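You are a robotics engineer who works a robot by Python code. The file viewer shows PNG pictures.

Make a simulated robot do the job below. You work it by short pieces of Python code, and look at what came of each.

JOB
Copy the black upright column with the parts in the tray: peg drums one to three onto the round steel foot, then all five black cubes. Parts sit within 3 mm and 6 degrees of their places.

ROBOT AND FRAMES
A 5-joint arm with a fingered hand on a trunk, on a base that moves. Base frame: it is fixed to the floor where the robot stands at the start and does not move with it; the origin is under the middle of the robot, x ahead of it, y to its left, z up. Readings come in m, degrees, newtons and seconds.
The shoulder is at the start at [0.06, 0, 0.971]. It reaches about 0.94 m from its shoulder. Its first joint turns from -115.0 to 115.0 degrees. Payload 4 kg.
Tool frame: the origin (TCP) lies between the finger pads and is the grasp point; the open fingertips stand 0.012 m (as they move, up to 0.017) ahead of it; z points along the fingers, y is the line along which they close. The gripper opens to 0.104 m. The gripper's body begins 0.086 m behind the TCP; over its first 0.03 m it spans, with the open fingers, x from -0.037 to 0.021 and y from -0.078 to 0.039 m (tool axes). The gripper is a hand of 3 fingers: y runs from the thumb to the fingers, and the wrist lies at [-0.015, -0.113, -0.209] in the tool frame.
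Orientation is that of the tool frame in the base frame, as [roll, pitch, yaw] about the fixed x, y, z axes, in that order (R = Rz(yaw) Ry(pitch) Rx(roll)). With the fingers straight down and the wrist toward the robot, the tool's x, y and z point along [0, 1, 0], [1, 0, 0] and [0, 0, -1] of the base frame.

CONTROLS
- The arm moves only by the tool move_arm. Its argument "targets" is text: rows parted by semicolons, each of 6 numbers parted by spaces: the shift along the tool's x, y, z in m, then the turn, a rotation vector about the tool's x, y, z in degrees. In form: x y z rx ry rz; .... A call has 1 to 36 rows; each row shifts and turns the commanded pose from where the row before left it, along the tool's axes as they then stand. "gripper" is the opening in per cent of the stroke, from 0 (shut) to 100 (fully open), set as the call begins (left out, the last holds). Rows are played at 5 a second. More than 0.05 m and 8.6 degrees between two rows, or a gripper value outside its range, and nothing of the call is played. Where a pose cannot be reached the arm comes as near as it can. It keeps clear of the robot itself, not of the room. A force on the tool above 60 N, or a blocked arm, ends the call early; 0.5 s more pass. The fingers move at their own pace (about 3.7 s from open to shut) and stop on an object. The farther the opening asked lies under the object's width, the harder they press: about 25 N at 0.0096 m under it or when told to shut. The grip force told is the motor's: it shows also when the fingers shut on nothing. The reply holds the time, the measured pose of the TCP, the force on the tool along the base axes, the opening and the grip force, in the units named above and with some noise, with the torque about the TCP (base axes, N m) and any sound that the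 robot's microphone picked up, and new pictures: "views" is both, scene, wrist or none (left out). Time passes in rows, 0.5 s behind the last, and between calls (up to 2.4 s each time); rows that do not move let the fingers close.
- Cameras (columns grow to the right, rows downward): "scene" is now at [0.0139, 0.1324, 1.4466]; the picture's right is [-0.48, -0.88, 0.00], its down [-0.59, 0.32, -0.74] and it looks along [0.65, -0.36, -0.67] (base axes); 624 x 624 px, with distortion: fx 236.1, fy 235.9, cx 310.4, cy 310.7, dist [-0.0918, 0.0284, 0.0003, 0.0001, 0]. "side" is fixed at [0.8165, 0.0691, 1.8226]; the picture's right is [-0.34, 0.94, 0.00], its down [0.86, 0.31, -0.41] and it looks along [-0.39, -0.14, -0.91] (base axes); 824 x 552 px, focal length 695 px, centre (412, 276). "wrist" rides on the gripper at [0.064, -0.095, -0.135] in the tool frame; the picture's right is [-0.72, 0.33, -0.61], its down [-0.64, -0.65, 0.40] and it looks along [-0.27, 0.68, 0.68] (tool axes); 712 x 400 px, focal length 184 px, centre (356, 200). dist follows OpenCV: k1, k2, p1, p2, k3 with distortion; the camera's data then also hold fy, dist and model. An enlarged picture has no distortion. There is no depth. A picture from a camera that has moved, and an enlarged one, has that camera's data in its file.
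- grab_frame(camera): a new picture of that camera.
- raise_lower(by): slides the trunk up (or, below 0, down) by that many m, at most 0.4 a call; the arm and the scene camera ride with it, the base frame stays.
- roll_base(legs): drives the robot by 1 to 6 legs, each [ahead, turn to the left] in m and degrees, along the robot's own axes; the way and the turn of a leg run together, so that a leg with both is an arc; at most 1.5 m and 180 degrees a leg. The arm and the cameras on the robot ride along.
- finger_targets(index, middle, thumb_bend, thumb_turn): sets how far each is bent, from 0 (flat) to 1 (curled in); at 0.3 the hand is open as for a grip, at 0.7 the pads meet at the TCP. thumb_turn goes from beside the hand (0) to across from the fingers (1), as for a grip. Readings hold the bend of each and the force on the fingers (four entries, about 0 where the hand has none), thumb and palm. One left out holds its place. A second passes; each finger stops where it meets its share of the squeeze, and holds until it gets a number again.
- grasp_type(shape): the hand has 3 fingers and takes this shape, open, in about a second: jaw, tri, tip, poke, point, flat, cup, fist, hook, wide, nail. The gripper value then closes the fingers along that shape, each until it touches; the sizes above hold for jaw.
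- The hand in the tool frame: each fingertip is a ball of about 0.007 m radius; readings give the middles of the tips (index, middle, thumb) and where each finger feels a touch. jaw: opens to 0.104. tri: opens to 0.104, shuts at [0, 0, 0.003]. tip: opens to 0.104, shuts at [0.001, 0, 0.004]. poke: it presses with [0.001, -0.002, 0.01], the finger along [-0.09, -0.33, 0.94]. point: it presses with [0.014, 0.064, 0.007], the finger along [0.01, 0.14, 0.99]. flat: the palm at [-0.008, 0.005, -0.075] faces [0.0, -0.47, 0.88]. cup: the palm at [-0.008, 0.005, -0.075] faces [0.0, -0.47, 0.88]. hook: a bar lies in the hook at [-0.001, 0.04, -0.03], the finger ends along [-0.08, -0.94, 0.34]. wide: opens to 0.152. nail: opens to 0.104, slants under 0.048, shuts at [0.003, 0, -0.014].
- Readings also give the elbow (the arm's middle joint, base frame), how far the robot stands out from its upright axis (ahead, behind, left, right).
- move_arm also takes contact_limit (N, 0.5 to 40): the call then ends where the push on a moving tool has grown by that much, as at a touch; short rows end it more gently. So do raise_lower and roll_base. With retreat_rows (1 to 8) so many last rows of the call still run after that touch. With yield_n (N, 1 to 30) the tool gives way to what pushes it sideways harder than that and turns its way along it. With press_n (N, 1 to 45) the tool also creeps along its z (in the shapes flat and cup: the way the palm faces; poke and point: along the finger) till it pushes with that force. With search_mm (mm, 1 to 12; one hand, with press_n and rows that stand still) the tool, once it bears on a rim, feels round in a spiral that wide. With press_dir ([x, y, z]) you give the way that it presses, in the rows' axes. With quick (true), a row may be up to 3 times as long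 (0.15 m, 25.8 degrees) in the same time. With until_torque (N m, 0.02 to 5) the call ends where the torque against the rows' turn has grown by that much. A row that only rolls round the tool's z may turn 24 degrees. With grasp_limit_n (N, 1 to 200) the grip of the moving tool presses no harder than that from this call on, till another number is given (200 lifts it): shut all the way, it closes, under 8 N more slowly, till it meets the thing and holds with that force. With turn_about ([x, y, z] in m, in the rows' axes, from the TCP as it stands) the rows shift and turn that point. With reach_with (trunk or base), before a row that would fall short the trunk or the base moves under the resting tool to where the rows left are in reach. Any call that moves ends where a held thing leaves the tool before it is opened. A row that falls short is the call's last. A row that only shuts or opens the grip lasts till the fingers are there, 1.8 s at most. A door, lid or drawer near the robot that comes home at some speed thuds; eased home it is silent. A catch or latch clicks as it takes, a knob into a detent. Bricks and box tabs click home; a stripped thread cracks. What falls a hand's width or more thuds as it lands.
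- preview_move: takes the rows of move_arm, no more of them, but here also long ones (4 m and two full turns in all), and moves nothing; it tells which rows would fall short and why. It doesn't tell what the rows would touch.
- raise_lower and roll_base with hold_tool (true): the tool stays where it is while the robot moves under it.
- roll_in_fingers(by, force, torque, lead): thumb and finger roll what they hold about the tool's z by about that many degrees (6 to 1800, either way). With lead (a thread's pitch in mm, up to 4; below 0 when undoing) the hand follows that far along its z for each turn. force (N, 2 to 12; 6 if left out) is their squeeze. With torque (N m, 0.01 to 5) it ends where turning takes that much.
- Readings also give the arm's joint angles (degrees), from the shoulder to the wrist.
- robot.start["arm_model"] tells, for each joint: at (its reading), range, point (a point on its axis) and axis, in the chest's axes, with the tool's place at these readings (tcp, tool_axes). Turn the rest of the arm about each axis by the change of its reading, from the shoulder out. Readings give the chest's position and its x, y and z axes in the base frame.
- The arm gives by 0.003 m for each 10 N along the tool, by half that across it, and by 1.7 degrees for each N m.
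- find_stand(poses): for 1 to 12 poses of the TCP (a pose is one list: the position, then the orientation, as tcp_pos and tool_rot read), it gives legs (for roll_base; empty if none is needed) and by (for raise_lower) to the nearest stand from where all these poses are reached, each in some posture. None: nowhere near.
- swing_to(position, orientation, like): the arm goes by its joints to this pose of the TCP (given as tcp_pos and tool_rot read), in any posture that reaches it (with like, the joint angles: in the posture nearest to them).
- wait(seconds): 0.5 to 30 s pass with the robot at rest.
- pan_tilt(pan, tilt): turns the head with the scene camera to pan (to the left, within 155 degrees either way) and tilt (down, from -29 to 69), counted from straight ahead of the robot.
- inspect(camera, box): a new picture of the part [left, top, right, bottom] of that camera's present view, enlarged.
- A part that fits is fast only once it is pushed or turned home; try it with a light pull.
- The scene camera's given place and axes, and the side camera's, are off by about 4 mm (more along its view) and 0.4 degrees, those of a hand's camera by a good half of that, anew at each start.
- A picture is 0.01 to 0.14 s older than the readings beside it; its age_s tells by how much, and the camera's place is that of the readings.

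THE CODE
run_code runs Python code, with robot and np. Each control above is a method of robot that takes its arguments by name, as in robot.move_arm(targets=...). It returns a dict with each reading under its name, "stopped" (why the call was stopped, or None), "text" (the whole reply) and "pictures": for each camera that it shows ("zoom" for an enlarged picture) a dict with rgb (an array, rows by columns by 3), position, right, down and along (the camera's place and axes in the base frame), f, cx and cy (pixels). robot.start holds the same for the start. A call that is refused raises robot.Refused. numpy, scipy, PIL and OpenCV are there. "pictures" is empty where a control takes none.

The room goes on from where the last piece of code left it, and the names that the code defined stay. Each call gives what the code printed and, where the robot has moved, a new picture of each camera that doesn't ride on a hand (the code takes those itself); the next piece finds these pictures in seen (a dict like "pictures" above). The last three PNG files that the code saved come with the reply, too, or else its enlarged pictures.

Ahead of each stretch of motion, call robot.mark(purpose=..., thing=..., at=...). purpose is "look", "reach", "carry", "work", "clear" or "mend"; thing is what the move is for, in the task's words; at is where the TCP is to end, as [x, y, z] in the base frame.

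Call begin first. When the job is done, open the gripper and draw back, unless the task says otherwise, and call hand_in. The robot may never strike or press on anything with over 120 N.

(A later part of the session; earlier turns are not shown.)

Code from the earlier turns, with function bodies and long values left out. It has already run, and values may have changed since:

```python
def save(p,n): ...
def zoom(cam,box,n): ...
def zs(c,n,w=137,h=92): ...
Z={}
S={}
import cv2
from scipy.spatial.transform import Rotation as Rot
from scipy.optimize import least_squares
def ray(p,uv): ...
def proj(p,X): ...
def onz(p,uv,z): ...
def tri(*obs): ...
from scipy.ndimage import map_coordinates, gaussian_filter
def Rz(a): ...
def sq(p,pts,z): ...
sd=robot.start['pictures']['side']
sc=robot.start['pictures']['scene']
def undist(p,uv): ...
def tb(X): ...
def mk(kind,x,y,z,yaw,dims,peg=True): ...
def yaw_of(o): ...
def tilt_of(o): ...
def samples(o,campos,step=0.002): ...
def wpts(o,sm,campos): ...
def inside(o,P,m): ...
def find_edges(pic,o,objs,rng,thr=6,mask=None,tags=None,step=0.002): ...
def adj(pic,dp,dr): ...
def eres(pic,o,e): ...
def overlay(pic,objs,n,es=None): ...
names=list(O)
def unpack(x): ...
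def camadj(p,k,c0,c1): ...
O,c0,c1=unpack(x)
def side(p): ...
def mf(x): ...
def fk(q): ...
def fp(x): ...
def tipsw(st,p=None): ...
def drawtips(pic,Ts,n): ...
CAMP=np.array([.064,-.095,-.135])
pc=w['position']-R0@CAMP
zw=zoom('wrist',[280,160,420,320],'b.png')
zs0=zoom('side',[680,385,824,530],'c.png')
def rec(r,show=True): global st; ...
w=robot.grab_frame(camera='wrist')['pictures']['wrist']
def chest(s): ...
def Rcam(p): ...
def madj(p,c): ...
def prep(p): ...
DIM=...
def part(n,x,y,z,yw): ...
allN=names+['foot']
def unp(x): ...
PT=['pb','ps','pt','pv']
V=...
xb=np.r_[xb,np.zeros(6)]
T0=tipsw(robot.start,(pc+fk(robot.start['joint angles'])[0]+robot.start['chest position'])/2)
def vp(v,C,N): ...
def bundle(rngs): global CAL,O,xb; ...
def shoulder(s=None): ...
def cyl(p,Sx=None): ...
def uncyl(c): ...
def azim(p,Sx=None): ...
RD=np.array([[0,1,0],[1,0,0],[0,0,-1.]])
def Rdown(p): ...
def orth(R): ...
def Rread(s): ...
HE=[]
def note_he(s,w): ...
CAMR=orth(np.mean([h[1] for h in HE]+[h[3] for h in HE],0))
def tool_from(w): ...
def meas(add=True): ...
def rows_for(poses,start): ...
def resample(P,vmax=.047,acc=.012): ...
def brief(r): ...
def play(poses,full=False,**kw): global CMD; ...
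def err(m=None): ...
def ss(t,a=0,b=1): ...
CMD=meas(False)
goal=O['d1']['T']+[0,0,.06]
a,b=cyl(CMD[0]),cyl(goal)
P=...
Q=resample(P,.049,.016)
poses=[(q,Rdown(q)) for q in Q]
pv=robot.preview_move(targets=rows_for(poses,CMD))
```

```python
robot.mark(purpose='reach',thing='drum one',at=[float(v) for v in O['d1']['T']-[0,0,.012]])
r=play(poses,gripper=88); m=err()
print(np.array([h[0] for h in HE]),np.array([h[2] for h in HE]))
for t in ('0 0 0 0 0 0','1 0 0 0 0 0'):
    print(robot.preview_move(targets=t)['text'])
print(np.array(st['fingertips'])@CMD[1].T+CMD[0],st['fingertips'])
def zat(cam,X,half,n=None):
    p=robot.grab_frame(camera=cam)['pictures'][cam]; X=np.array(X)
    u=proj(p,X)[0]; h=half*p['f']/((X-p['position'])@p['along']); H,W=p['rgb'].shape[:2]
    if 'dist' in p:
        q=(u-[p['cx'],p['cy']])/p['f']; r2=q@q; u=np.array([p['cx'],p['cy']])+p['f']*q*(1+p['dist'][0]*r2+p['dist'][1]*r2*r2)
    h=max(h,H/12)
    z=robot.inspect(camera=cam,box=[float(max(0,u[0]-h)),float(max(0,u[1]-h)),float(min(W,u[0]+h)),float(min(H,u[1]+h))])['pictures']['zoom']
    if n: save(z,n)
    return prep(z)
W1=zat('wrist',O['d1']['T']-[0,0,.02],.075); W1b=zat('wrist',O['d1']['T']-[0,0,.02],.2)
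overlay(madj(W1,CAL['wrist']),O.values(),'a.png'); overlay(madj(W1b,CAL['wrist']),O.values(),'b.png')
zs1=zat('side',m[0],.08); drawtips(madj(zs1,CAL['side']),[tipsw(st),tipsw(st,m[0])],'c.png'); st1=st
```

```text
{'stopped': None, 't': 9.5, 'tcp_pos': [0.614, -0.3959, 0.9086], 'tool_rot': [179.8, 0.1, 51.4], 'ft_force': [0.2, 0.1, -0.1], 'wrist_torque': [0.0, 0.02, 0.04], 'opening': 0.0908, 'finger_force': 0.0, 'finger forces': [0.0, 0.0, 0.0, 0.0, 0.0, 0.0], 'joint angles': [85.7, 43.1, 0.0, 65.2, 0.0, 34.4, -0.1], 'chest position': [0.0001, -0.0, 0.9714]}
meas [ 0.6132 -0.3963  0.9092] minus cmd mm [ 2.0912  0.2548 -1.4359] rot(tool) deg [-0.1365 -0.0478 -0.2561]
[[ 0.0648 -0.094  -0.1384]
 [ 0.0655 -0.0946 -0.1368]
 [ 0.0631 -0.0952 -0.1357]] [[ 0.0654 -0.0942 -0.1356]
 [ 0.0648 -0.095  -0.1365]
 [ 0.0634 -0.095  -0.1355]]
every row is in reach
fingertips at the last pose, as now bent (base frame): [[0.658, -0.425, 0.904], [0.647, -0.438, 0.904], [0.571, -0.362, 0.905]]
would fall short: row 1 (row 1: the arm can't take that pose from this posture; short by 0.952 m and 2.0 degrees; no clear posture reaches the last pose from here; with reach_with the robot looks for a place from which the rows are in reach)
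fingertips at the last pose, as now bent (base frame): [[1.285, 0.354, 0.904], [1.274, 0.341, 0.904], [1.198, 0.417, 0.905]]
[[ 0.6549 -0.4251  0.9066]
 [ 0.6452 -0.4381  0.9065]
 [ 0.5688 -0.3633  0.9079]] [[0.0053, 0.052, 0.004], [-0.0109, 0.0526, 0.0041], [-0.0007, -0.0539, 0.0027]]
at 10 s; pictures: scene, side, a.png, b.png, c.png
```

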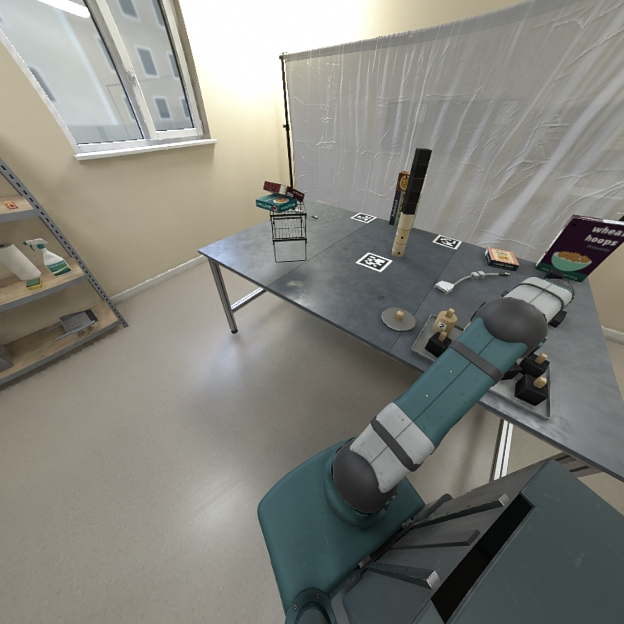

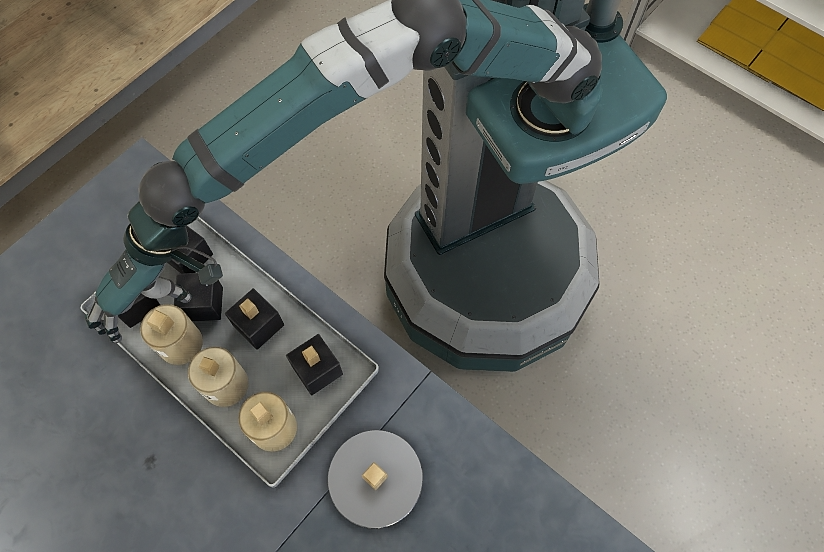

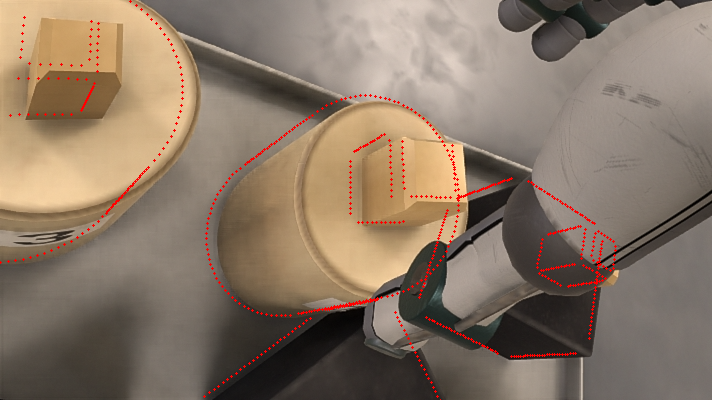

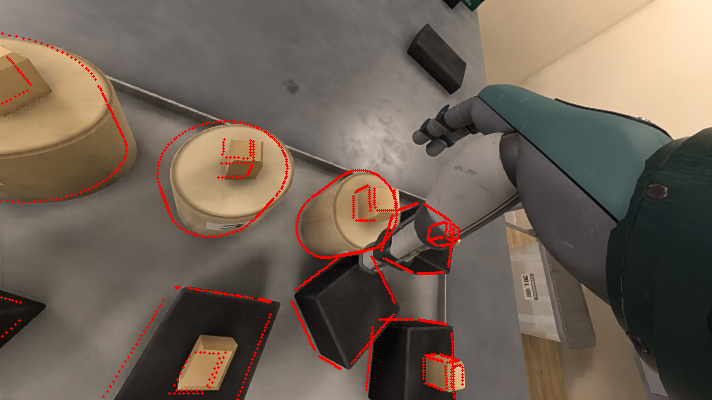

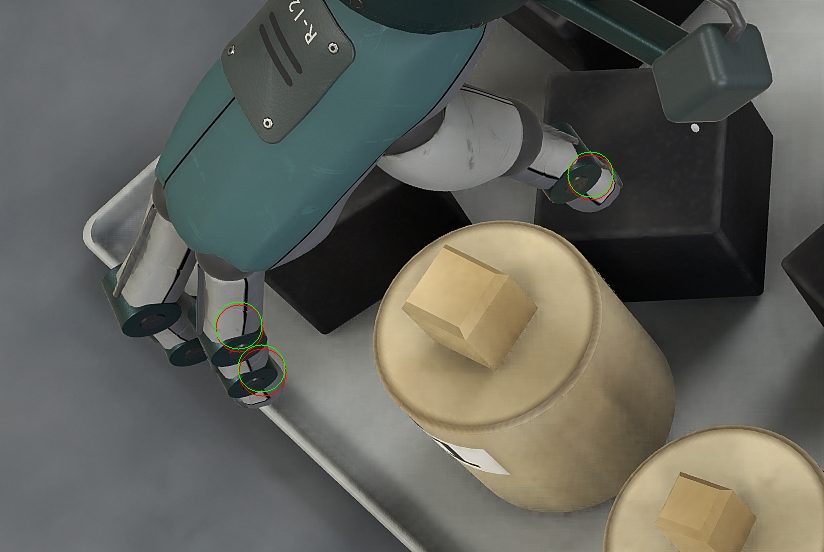

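```python
from matplotlib.path import Path as MPath
```

```text
Traceback (most recent call last):
  File "code18", line 2, in <module>
    from matplotlib.path import Path as MPath
ModuleNotFoundError: No module named 'matplotlib'
at 10 s; pictures: none, as the robot has not moved
```

```python
FT='fingertips at the last pose, as now bent (base frame)'
def cmd_pose(n=8):
    rg=np.random.default_rng(0); A=[];B=[]
    for i in range(n):
        d=np.array([(1,1,1),(1,-1,-1),(-1,1,-1),(-1,-1,1)][i%4])*.4*(1 if i<4 else -1)+rg.uniform(-.01,.01,3)
        t=np.array(robot.preview_move(targets='%.5f %.5f %.5f 0 0 0'%tuple(d))[FT]); A+=list(np.array(st['fingertips'])+d); B+=list(t)
    A,B=np.array(A),np.array(B); R=orth((B-B.mean(0)).T@(A-A.mean(0))); return B.mean(0)-R@A.mean(0),R
import time; t0=time.time(); c_=cmd_pose(); print(time.time()-t0,c_[0],np.degrees(Rot.from_matrix(CMD[1].T@c_[1]).as_rotvec())); CMD=c_
def handmask(pic,s):
    M=np.zeros((400,712),np.uint8)
    cv2.fillPoly(M,[np.array([(352,262),(363,222),(392,194),(405,190),(404,155),(560,190),(712,165),(712,400),(525,400),(497,323),(452,284),(435,256),(375,287)])],1)
    tc=(np.array(s['fingertips'])-CAMP)@CAMR; u=(184.5*tc[:,:2]/tc[:,2:]+[356,200]).round().astype(int)
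    for k,b,wd in((0,(410,176),24),(1,(410,190),20),(2,(370,262),28)): cv2.line(M,tuple(int(v) for v in u[k]),b,1,wd)
    def mask(P,uv):
        q=((uv-[pic['cx'],pic['cy']])/pic['f']*184.5+[356,200]); q=np.nan_to_num(q)
        return M[np.clip(q[:,1],0,399).astype(int),np.clip(q[:,0],0,711).astype(int)]==0
    return mask
def fitcam(obs,objs,c=None,rngs=(20,12,6,3),sig=(.01,.01)):
    c=np.zeros(6) if c is None else np.array(c); cp=c.copy()
    for rng in rngs:
        es=[find_edges(madj(p,c),o,objs,max(3,int(rng*min(1,p['f']/500))),mask=mk_) for p,o,mk_ in obs]
        r=least_squares(lambda c:np.concatenate([eres(madj(p,c),o,e) for (p,o,_),e in zip(obs,es)]+[(c-cp)/np.repeat(sig,3)*(3 if rng>6 else 1)]),c,loss='cauchy',f_scale=max(.5,rng/6),x_scale='jac'); c=r.x
    print('fitcam',c,len(r.fun),np.median(np.abs(r.fun))); return c
W1c=zat('wrist',O['d3']['T']-[0,0,.02],.085); W1d=zat('wrist',O['cT']['T'],.075)
obs=[(W1,'d1'),(W1c,'d3'),(W1d,'cT'),(W1b,'d2'),(W1b,'cB'),(W1b,'cC')]
cw=fitcam([(p,O[n],handmask(p,st)) for p,n in obs],list(O.values()))
V+=[(p,'wrist',n,1,handmask(p,st)) for p,n in obs]; xb=np.r_[xb,cw-CAL['wrist']]
T1=np.array(st['fingertips'])@CMD[1].T+(CMD[0]+m[0]+st['tcp_pos'])/3
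TIPS=[(zs0,'side',None,T0,[(576,446),(521,465),(382,72)],4),(zw,'wrist',None,T0,[(386,85),(409,111),(283,355)],3),(zs1,'side',None,T1[[0,2]],[(258,385),(597,188)],4),(W1,'wrist',1,T1,[(521,9),(556,39),(398,323)],3)]
NS=[(.0004,.0007),(.0006,.002)]
def bundle(rngs):
    global xb,O,CAL,N
    for rng in rngs:
        ob,C,N=unp(xb)
        es=[find_edges(vp(v,C,N),ob[v[2]],list(ob.values()),rng,mask=v[4],tags=PT if v[2]=='foot' else None) for v in V]
        def f(x):
            ob,C,N=unp(x); sig=np.r_[.004,.004,.007,[.007]*3]
            e=np.concatenate([eres(vp(v,C,N),ob[v[2]],e) for v,e in zip(V,es)]); e=.5*e/np.sqrt(1+np.abs(e))
            return np.concatenate([e,C['side']/sig,C['scene']/sig,C['wrist']/sig/.55,(N/np.repeat(NS,3,1)).ravel()]+[(proj(vp((t[0],t[1],0,t[2]),C,N),t[3])-t[4]).ravel()/t[5] for t in TIPS])
        r=least_squares(f,xb,x_scale='jac',max_nfev=15); xb=r.x; print(rng,len(r.fun),np.median(np.abs(r.fun))*2)
    O,CAL,N=unp(xb); print(CAL,N,r.fun[-22:])
    print([(v[1],v[2],len(e[1]),round(float(np.median(np.abs(eres(vp(v,CAL,N),O[v[2]],e)))),2)) for v,e in zip(V,es) if len(e[1])])
    for n in allN: print(n,O[n]['T'],round(yaw_of(O[n]),2))
bundle((4,3,3))
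pw=vp(V[-6],CAL,N); q=dict(pw); q['rgb']=overlay(pw,O.values(),None); drawtips(q,[T1],'a.png')
drawtips(madj(zs1,CAL['side']),[T1],'b.png')
```

```text
4.6535704135894775 [ 0.6135 -0.396   0.9082] [ 0.0414 -0.0085 -0.0479]
fitcam [-0.0032 -0.0016 -0.0039  0.0057  0.0003 -0.0061] 910 0.32659744882835096
4 5217 0.2621212513450675
3 5216 0.2572589185585714
3 5218 0.25811283931274365
{'side': array([ 0.001 ,  0.0005, -0.0044, -0.0012, -0.0009, -0.0001]), 'scene': array([-0.0024, -0.0036, -0.0074,  0.0045, -0.0002, -0.0014]), 'wrist': array([-0.001 , -0.0002, -0.0025,  0.0021,  0.0018, -0.0031])} [[-0.0002 -0.0001  0.0004  0.0001 -0.0007 -0.0003]
 [-0.001   0.0003 -0.0005 -0.     -0.0016 -0.0007]] [ 1.2244  0.8074  1.3154  0.7181  2.4685 -0.1727  0.7547  1.2241  1.1664  0.2819  1.2113 -1.8051  1.0545 -1.5396 -1.5917 -1.1793 -1.5228  2.1771
 -2.5537  1.5065  0.4328 -1.6304]
[('side', 'd1', 237, 0.34), ('side', 'd2', 229, 0.43), ('side', 'd3', 255, 0.37), ('side', 'cA', 218, 0.25), ('side', 'cB', 218, 0.21), ('side', 'cC', 204, 0.18), ('side', 'cD', 191, 0.32), ('side', 'cT', 127, 0.14), ('side', 'foot', 70, 0.08), ('scene', 'd3', 227, 0.33), ('scene', 'd1', 204, 0.31), ('scene', 'cB', 239, 0.31), ('scene', 'cT', 161, 0.4), ('scene', 'cC', 244, 0.15), ('scene', 'cD', 185, 0.26), ('scene', 'foot', 108, 0.11), ('scene', 'd2', 177, 0.39), ('scene', 'cA', 204, 0.4), ('scene', 'd1', 211, 0.39), ('scene', 'cT', 161, 0.28), ('scene', 'cC', 246, 0.26), ('scene', 'cD', 145, 0.22), ('wrist', 'd1', 174, 0.43), ('wrist', 'd3', 204, 0.33), ('wrist', 'cT', 123, 0.19), ('wrist', 'd2', 122, 0.48), ('wrist', 'cB', 155, 0.31), ('wrist', 'cC', 127, 0.28)]
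d1 [ 0.6089 -0.3978  0.85  ] -6.38
d2 [ 0.682  -0.2018  0.85  ] -29.37
d3 [ 0.6453 -0.3003  0.85  ] 0.78
cA [ 0.5756 -0.1751  0.825 ] -34.61
cB [ 0.5385 -0.2933  0.825 ] -24.13
cC [ 0.4665 -0.4567  0.825 ] -17.67
cD [ 0.5724 -0.4962  0.825 ] -32.4
cT [ 0.5347 -0.394   0.825 ] 22.89
foot [ 0.6988 -0.03    0.7728] -22.34
at 10 s; pictures: scene, side, a.png, b.png
```

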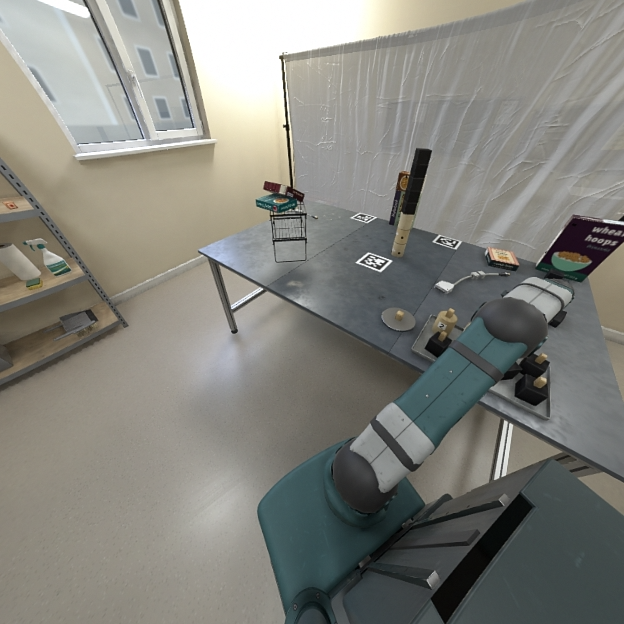

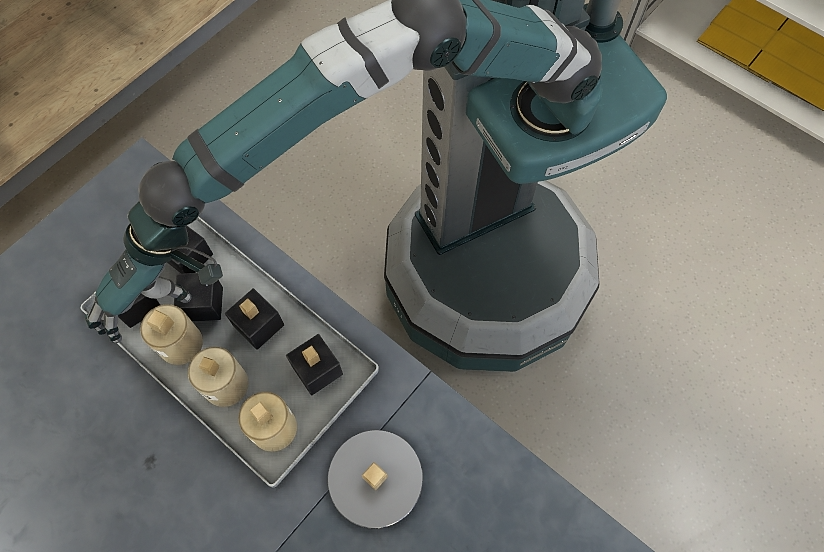

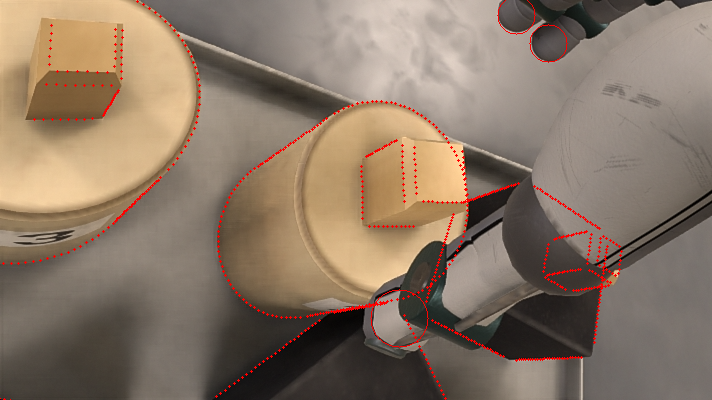

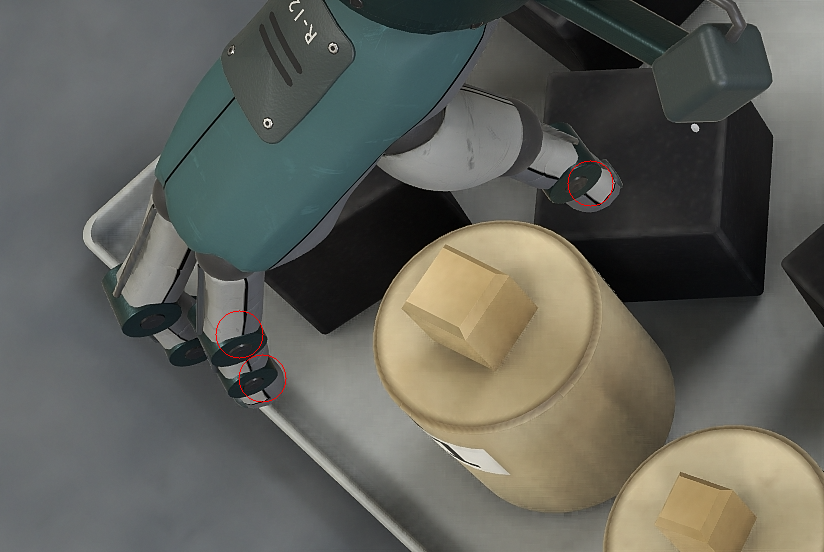

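```python
def fl(v): return [round(float(a),4) for a in v]
def grasp_pt(o,depth,dx=.002,dy=0):
    p=o['T']-[0,0,depth]; return p+Rdown(p)@[dx,dy,0]
def descend(g,vmax=.02,**kw):
    a=CMD[0]; P=[np.r_[a[:2]+(g[:2]-a[:2])*ss(t,0,.55),a[2]+(g[2]-a[2])*t] for t in np.linspace(0,1,60)]
    return play([(q,Rdown(q)) for q in resample(P,vmax,.007)],**kw)
g=grasp_pt(O['d1'],.014)
robot.mark(purpose='reach',thing='drum one',at=fl(g))
r=descend(g); m=err()
W2=zat('wrist',O['d1']['T']-[0,0,.015],.07); zs2=zat('side',O['d1']['T'],.07)
cw=fitcam([(W2,O['d1'],handmask(W2,st))],list(O.values()),CAL['wrist'],(10,6,3),(.002,.002))
T2=np.array(st['fingertips'])@CMD[1].T+CMD[0]
q=madj(W2,cw); q['rgb']=overlay(q,O.values(),None); drawtips(q,[T2],'a.png'); drawtips(madj(zs2,CAL['side']),[T2],'b.png')
```

```text
{'stopped': None, 't': 11.2, 'tcp_pos': [0.6111, -0.395, 0.8363], 'tool_rot': [179.8, 0.0, 51.3], 'ft_force': [-0.5, -0.2, 0.8], 'wrist_torque': [0.02, -0.03, -0.03], 'opening': 0.0908, 'finger_force': 0.0, 'finger forces': [0.0, 0.0, 0.0, 0.0, 0.0, 0.0], 'joint angles': [85.8, 46.7, 0.0, 70.8, 0.0, 25.3, -0.2], 'chest position': [-0.0, -0.0, 0.9714]}
meas [ 0.611  -0.3959  0.8387] minus cmd mm [0.7685 0.3429 2.6794] rot(tool) deg [-0.1206 -0.0855 -0.2845]
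fitcam [-0.0038  0.0015 -0.0039  0.0023  0.0088 -0.0029] 99 0.1907012100624582
at 11 s; pictures: scene, side, a.png, b.png
```

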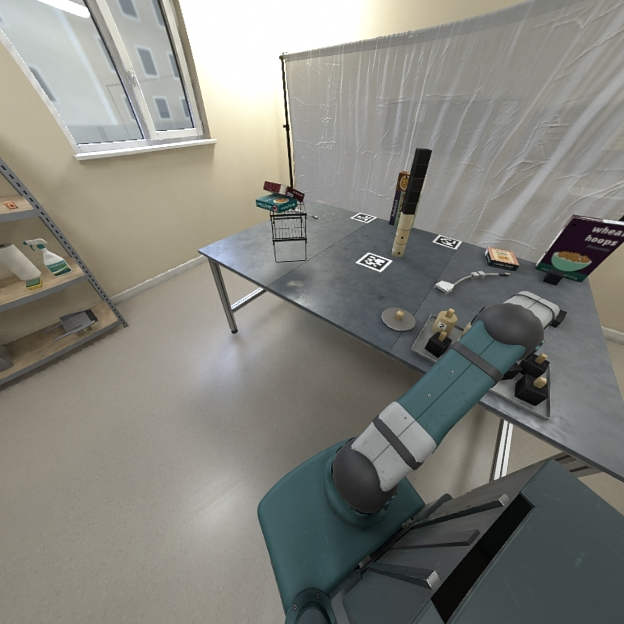

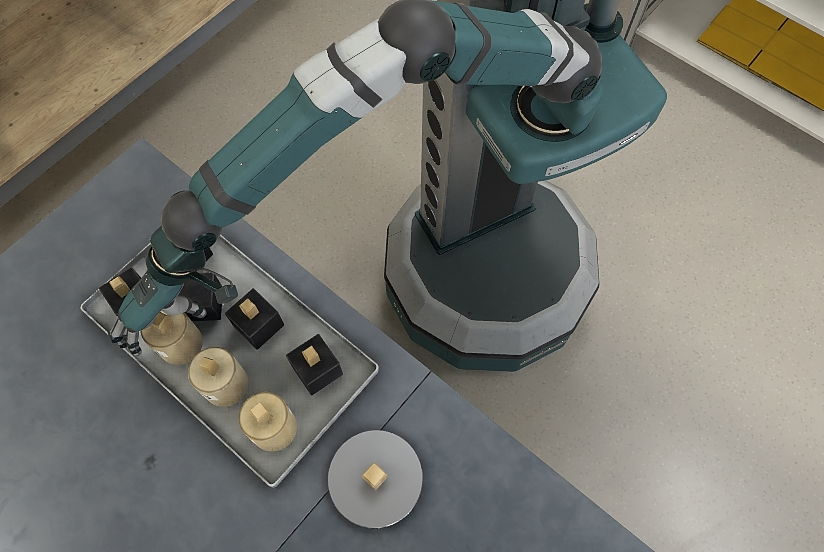

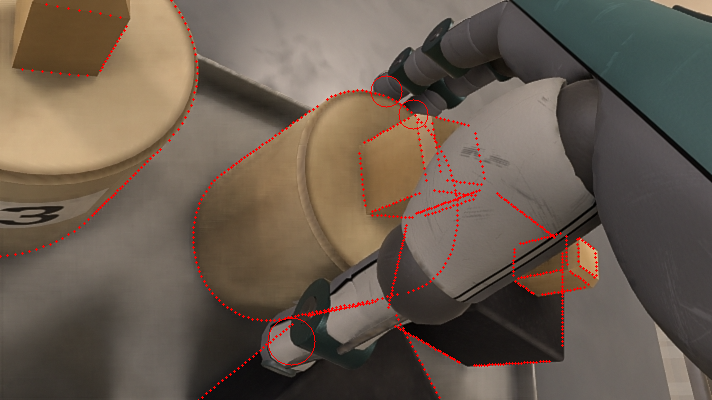

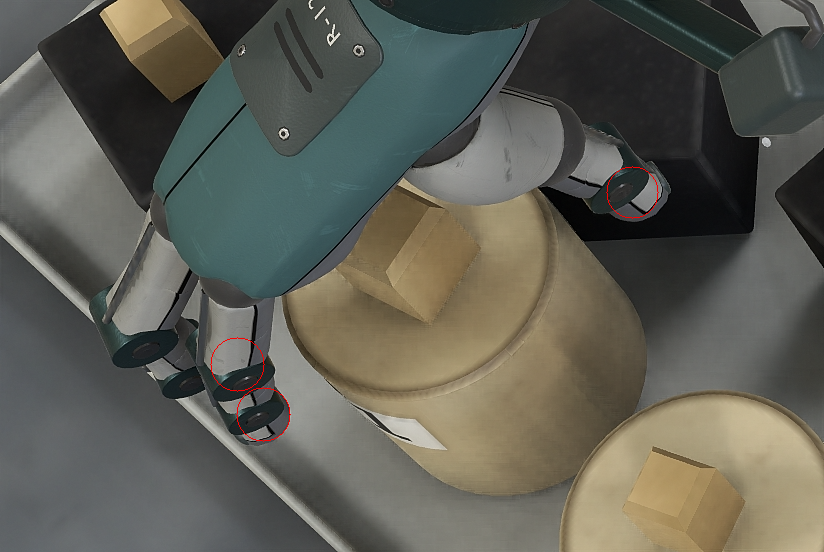

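```python
for a_,b_ in(((560,152),(425,272)),((480,145),(490,185))):
    X,e_=tri((madj(zs2,CAL['side']),a_),(madj(W2,cw),b_)); print(CMD[1].T@(X-CMD[0]),e_)
robot.mark(purpose='reach',thing='drum one',at=fl(g))
r=play([CMD],gripper=0,full=True)
def oadj(o,x):
    q=dict(o); q['T']=o['T']+x[:3]; q['R']=Rot.from_rotvec(x[3:6]).as_matrix()@o['R']; return q
def fitobj(obs,o,others=(),rngs=(10,6,3,3),sig=(.005,.03),tags=None,show=True):
    x=np.zeros(6)
    for rng in rngs:
        q=oadj(o,x); es=[find_edges(p,q,[q]+list(others),rng,mask=mk_,tags=tags) for p,mk_ in obs]
        def f(x):
            q=oadj(o,x); e=np.concatenate([eres(p,q,e) for (p,_),e in zip(obs,es)]); k=max(.5,rng/5)
            return np.r_[np.sign(e)*k*np.sqrt(np.log1p((e/k)**2)),x/(np.repeat(sig,3) if len(sig)==2 else sig)]
        r=least_squares(f,x,x_scale=[.001]*3+[.01]*3); x=r.x
    q=oadj(o,x)
    if show: print('fit',q['T'],'yaw',round(yaw_of(q),2),'tilt',tilt_of(q),'n',[len(e[1]) for e in es],'res',[round(float(np.median(np.abs(eres(p,q,e)))),2) for (p,_),e in zip(obs,es) if len(e[1])])
    return q,es
W3=zat('wrist',O['d1']['T']-[0,0,.015],.07); zs3=zat('side',O['d1']['T'],.07); W3b=zat('wrist',O['d1']['T']-[0,0,.015],.17)
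cw=fitcam([(W3,O['d3'],handmask(W3,st))]+[(W3b,O[n],handmask(W3b,st)) for n in('d3','cT','cB','cC')],list(O.values()),cw,(6,3,3),(.002,.002))
oth=[O[n] for n in allN if n!='d1']
h1,es=fitobj([(madj(W3,cw),handmask(W3,st)),(madj(zs3,CAL['side']),None)],O['d1'],oth); print(O['d1']['T'])
overlay(madj(W3,cw),[h1],'a.png',es[:1]); overlay(madj(zs3,CAL['side']),[h1],'b.png',es[1:]);
```

```text
[ 0.0094 -0.0482 -0.0588] [0.0015, 0.0015]
[ 0.0089 -0.0331 -0.0753] [0.0011, 0.0011]
t: 13.1
tcp_pos: [0.6111, -0.3948, 0.8366]
tool_rot: [179.8, 0.0, 51.3]
ft_force: [-0.6, 0.1, 0.5]
mean force: [-0.18, 0.08, 0.0]
wrist_torque: [0.03, 0.04, 0.02]
opening: 0.0587
finger_force: 25.4
shape: jaw
bend: [0.46, 0.45, 0.5, 0.99]
finger forces: [15.9, 8.3, 0.0, 0.0, 24.8, 0.0]
fingertips: [[0.0065, 0.0394, 0.0038], [-0.0122, 0.0389, 0.0041], [-0.0003, -0.0379, 0.0032]]
touch: [[0.0052, 0.0348, 0.0038], [-0.0097, 0.0351, 0.0038], [0.0003, -0.0343, 0.003]]
joint angles: [85.8, 46.7, 0.0, 70.8, 0.0, 25.4, -0.2]
elbow: [0.2524, -0.128, 1.1795]
joints allow a turn about the tool's z of: [0.0, 0.0]
trunk travel left (down, up): [-0.484, 0.506]
robot x, y, heading: [0.003, -0.0039, 47.0]
stands out: [0.286, 0.286, 0.326, 0.786]
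chest position: [-0.0, -0.0, 0.9714]
chest axes: [[0.6822, 0.7311, 0.0], [-0.7311, 0.6822, 0.0001], [0.0001, -0.0001, 1.0]]
head pan, tilt: [-28.9, 42.3]
fitcam [-0.0029  0.0016 -0.0039  0.0031  0.003  -0.0029] 597 0.2632733371689926
fit [ 0.6092 -0.3983  0.8498] yaw -6.01 tilt [-0.0842 -0.2518] n [87, 155] res [0.2, 0.18]
[ 0.6089 -0.3978  0.85  ]
at 13 s; pictures: scene, side, a.png, b.png
```

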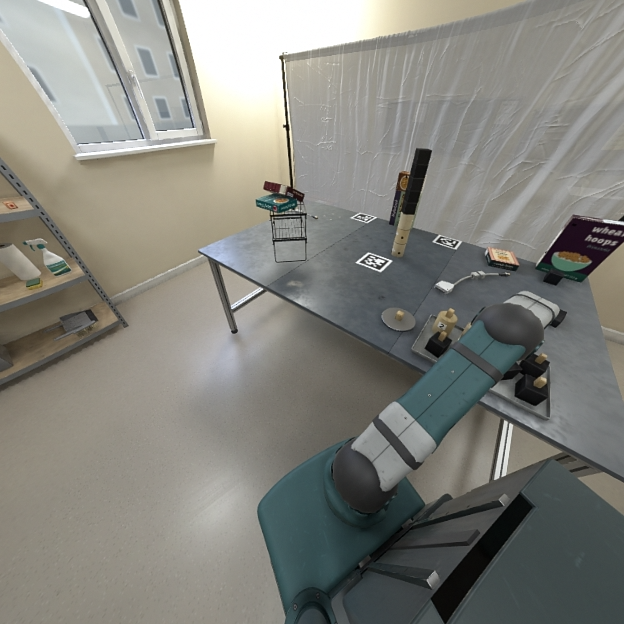

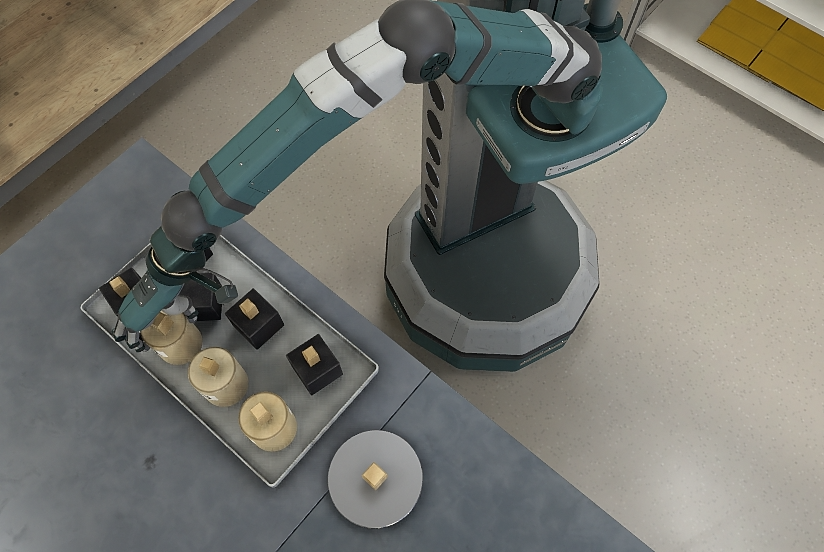

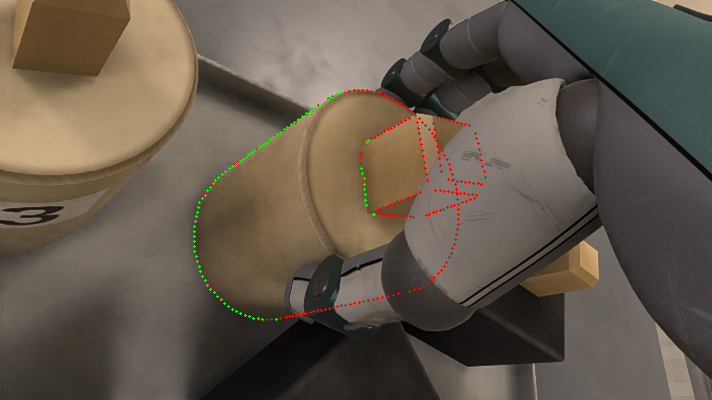

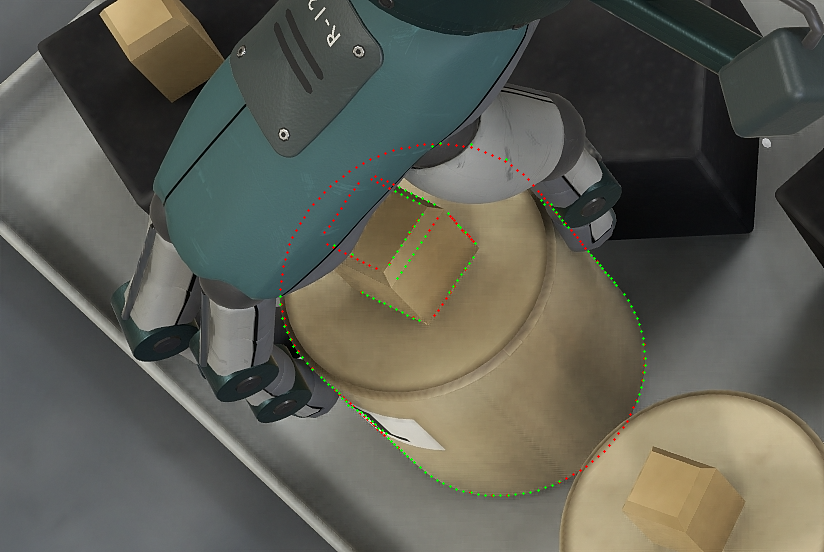

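```python
def inhand(o,pose): return (pose[1].T@(o['T']-pose[0]),pose[1].T@o['R'])
def held(n,ih,pose):
    q=dict(O[n]); q['T']=pose[0]+pose[1]@ih[0]; q['R']=pose[1]@ih[1]; return q
def wrap90(a): return (a+45)%90-45
from scipy.optimize import brentq
def roll_for(p,az):
    hd=chest(st)[1][:,0]; return brentq(lambda s:azim(p,shoulder()+hd*s)-az,-1.0,.9)
def lift(z,**kw):
    a=CMD[0]; return play([(q,Rdown(q)) for q in resample([a,np.r_[a[:2],z]],.04,.007)],**kw)
IH=inhand(h1,CMD)
az=azim(CMD[0])+(yaw_of(O['foot'])+6.2)
tgt=O['foot']['T']+[0,0,.085]-Rz(az)@RD@IH[0]
s_=roll_for(tgt,az); print(az,tgt,s_)
robot.mark(purpose='carry',thing='drum one',at=fl(tgt))
r=lift(CMD[0][2]+.14)
W4=zat('wrist',CMD[0],.07); zs4=zat('side',CMD[0],.07)
cw=np.array([-.003,.001,-.0039,.0031,.003,-.003])
h,es=fitobj([(madj(zs4,CAL['side']),None)],held('d1',IH,CMD),[]); print(held('d1',IH,CMD)['T'])
overlay(madj(W4,cw),[h],'a.png'); overlay(madj(zs4,CAL['side']),[h],'b.png',es);
```

```text
-55.04474455615829 [ 0.7003 -0.0283  0.844 ] 0.4949330239052874
{'stopped': None, 't': 15.3, 'tcp_pos': [0.6099, -0.3939, 0.9748], 'tool_rot': [179.8, 0.0, 51.3], 'ft_force': [-0.1, -0.1, -2.2], 'wrist_torque': [0.01, -0.04, -0.02], 'opening': 0.0581, 'finger_force': 24.8, 'finger forces': [15.9, 8.4, 0.0, 0.0, 24.5, 0.0], 'joint angles': [85.8, 40.5, 0.0, 58.8, 0.0, 43.5, -0.2], 'chest position': [0.0001, -0.0001, 0.9714]}
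fit [ 0.61   -0.3979  0.9886] yaw -6.18 tilt [-0.1232 -0.1181] n [185] res [0.24]
[ 0.6092 -0.3983  0.9898]
at 15 s; pictures: scene, side, a.png, b.png
```

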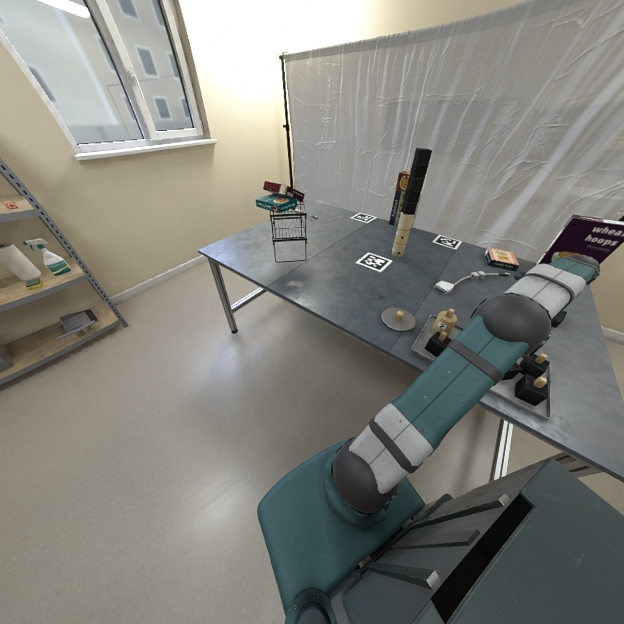

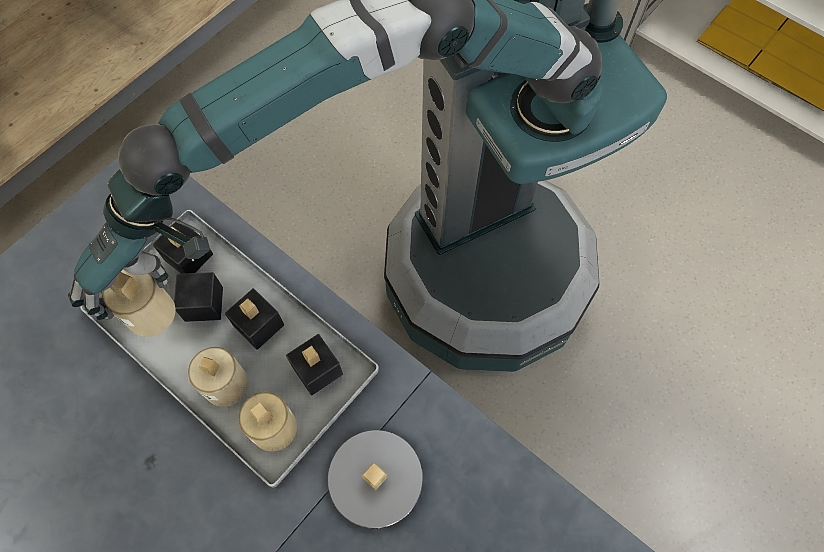

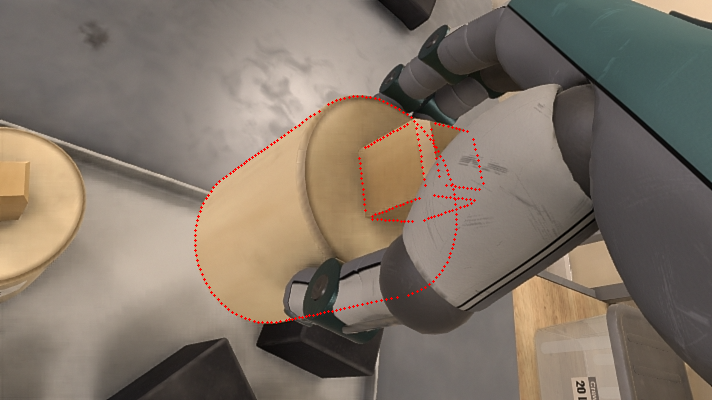

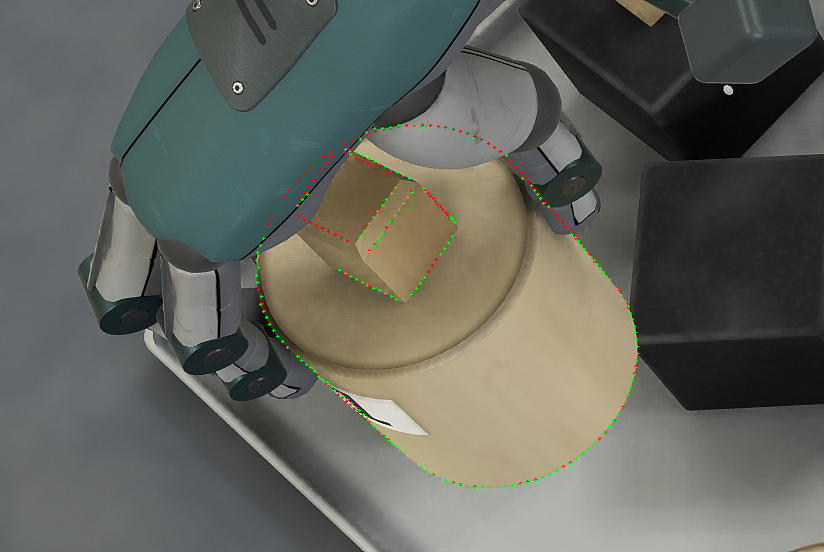

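```python
def roll(s,turn=0):
    global CMD
    p0,R0_=chest(st); r=rec(robot.roll_base(legs=[[float(s),float(turn)]]),False); brief(r)
    p1,R1_=chest(st); D=orth(R1_@R0_.T); pred=(p1+D@(CMD[0]-p0),D@CMD[1])
    CMD=cmd_pose(); print('rolled',R0_.T@(p1-p0),'heading',np.degrees(np.arctan2(R1_[1,0],R1_[0,0])),'cmd-pred mm',(CMD[0]-pred[0])*1000,np.degrees(Rot.from_matrix(pred[1].T@CMD[1]).as_rotvec()))
    return r
robot.mark(purpose='carry',thing='drum one',at=fl(tgt))
r=roll(s_)
print('azimuth at target',azim(tgt),'wanted',az, cyl(tgt))
W5=zat('wrist',CMD[0],.3); overlay(madj(W5,cw),[O['foot'],held('d1',IH,CMD)],'a.png');
```

```text
{'stopped': None, 't': 18.2, 'tcp_pos': [0.9407, -0.0474, 0.9748], 'tool_rot': [179.9, 0.1, 50.6], 'ft_force': [0.2, 0.2, -3.2], 'wrist_torque': [0.05, -0.04, 0.0], 'opening': 0.0582, 'finger_force': 25.3, 'finger forces': [15.4, 9.9, 0.0, 0.0, 24.7, 0.0], 'joint angles': [85.9, 40.5, 0.0, 58.9, 0.0, 43.5, -0.3], 'chest position': [0.336, 0.3567, 0.9708]}
rolled [ 0.49   -0.0022 -0.0006] heading 46.324873081897856 cmd-pred mm [-0.7635 -0.4359  0.202 ] [-0.1951 -0.1866 -0.2085]
azimuth at target -54.601291442364335 wanted -55.04474455615829 [-0.925   0.5365  0.844 ]
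at 18 s; pictures: scene, side, a.png
```

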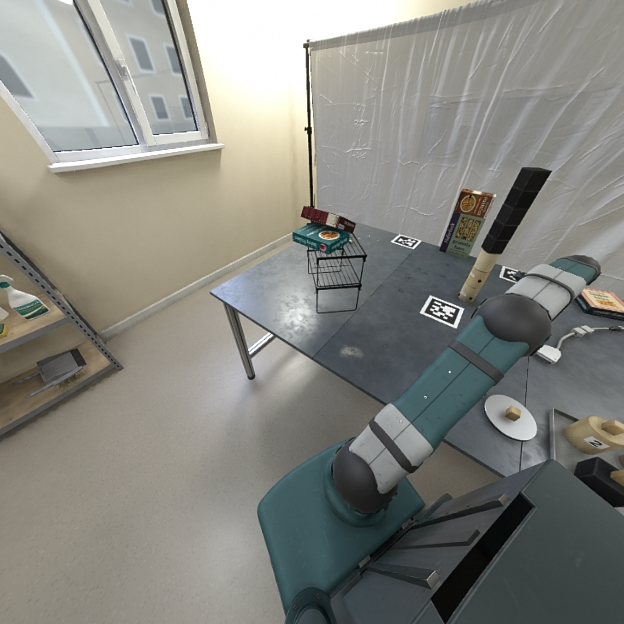

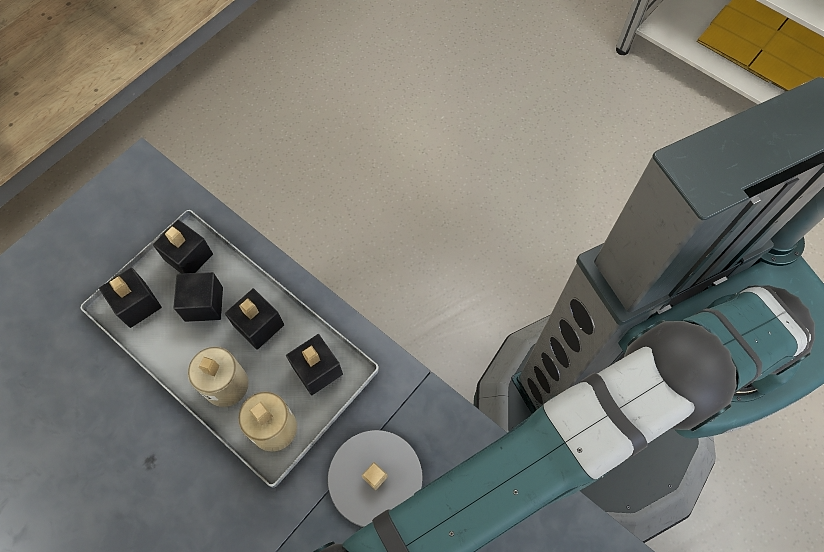

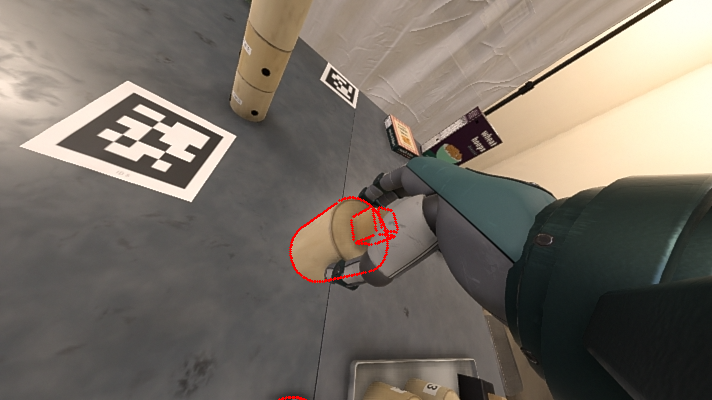

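```python
def tcp_for(ih,bottom,H):
    p=np.array(bottom)+[0,0,H]
    for _ in range(4): R=Rdown(p); p=bottom-R@(ih[0]+ih[1]@[0,0,-H])
    return p
def bez(*C):
    from math import comb
    n=len(C)-1; return [sum(comb(n,i)*t**i*(1-t)**(n-i)*np.array(c) for i,c in enumerate(C)) for t in np.linspace(0,1,120)]
def follow(P,vmax=.04,acc=.008,**kw): return play([(q,Rdown(q)) for q in resample(P,vmax,acc)],**kw)
tgt=tcp_for(IH,O['foot']['T'],.085); hov=tgt+[0,0,.044]
robot.mark(purpose='carry',thing='drum one',at=fl(tgt))
r=follow(bez(CMD[0],np.r_[hov[:2],CMD[0][2]],hov)); m=err()
h0=held('d1',IH,CMD)
W6=zat('wrist',CMD[0]-[0,0,.03],.11); W6b=zat('wrist',CMD[0],.25); zs6=zat('side',CMD[0]-[0,0,.05],.085); sc6=zat('scene',CMD[0]-[0,0,.05],.1)
overlay(madj(W6,cw),[O['foot'],h0,O['d2'],O['cA']],'a.png'); overlay(madj(zs6,CAL['side']),[O['foot'],h0],'b.png'); overlay(madj(sc6,CAL['scene']),[O['foot'],h0],'c.png');
```

```text
{'stopped': None, 't': 21.1, 'tcp_pos': [0.6997, -0.029, 0.8859], 'tool_rot': [-180.0, 0.1, 35.4], 'ft_force': [0.2, 0.4, -1.4], 'wrist_torque': [0.0, 0.01, -0.03], 'opening': 0.0575, 'finger_force': 24.7, 'finger forces': [16.3, 8.6, 0.1, 0.1, 24.6, 0.0], 'joint angles': [101.1, 14.9, 0.0, 114.1, 0.0, 14.0, -0.1], 'chest position': [0.336, 0.3567, 0.9708]}
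meas [ 0.7003 -0.0296  0.888 ] minus cmd mm [ 0.2086 -0.9337  0.0435] rot(tool) deg [-0.0097 -0.1147 -0.0484]
at 21 s; pictures: scene, side, a.png, b.png, c.png
```

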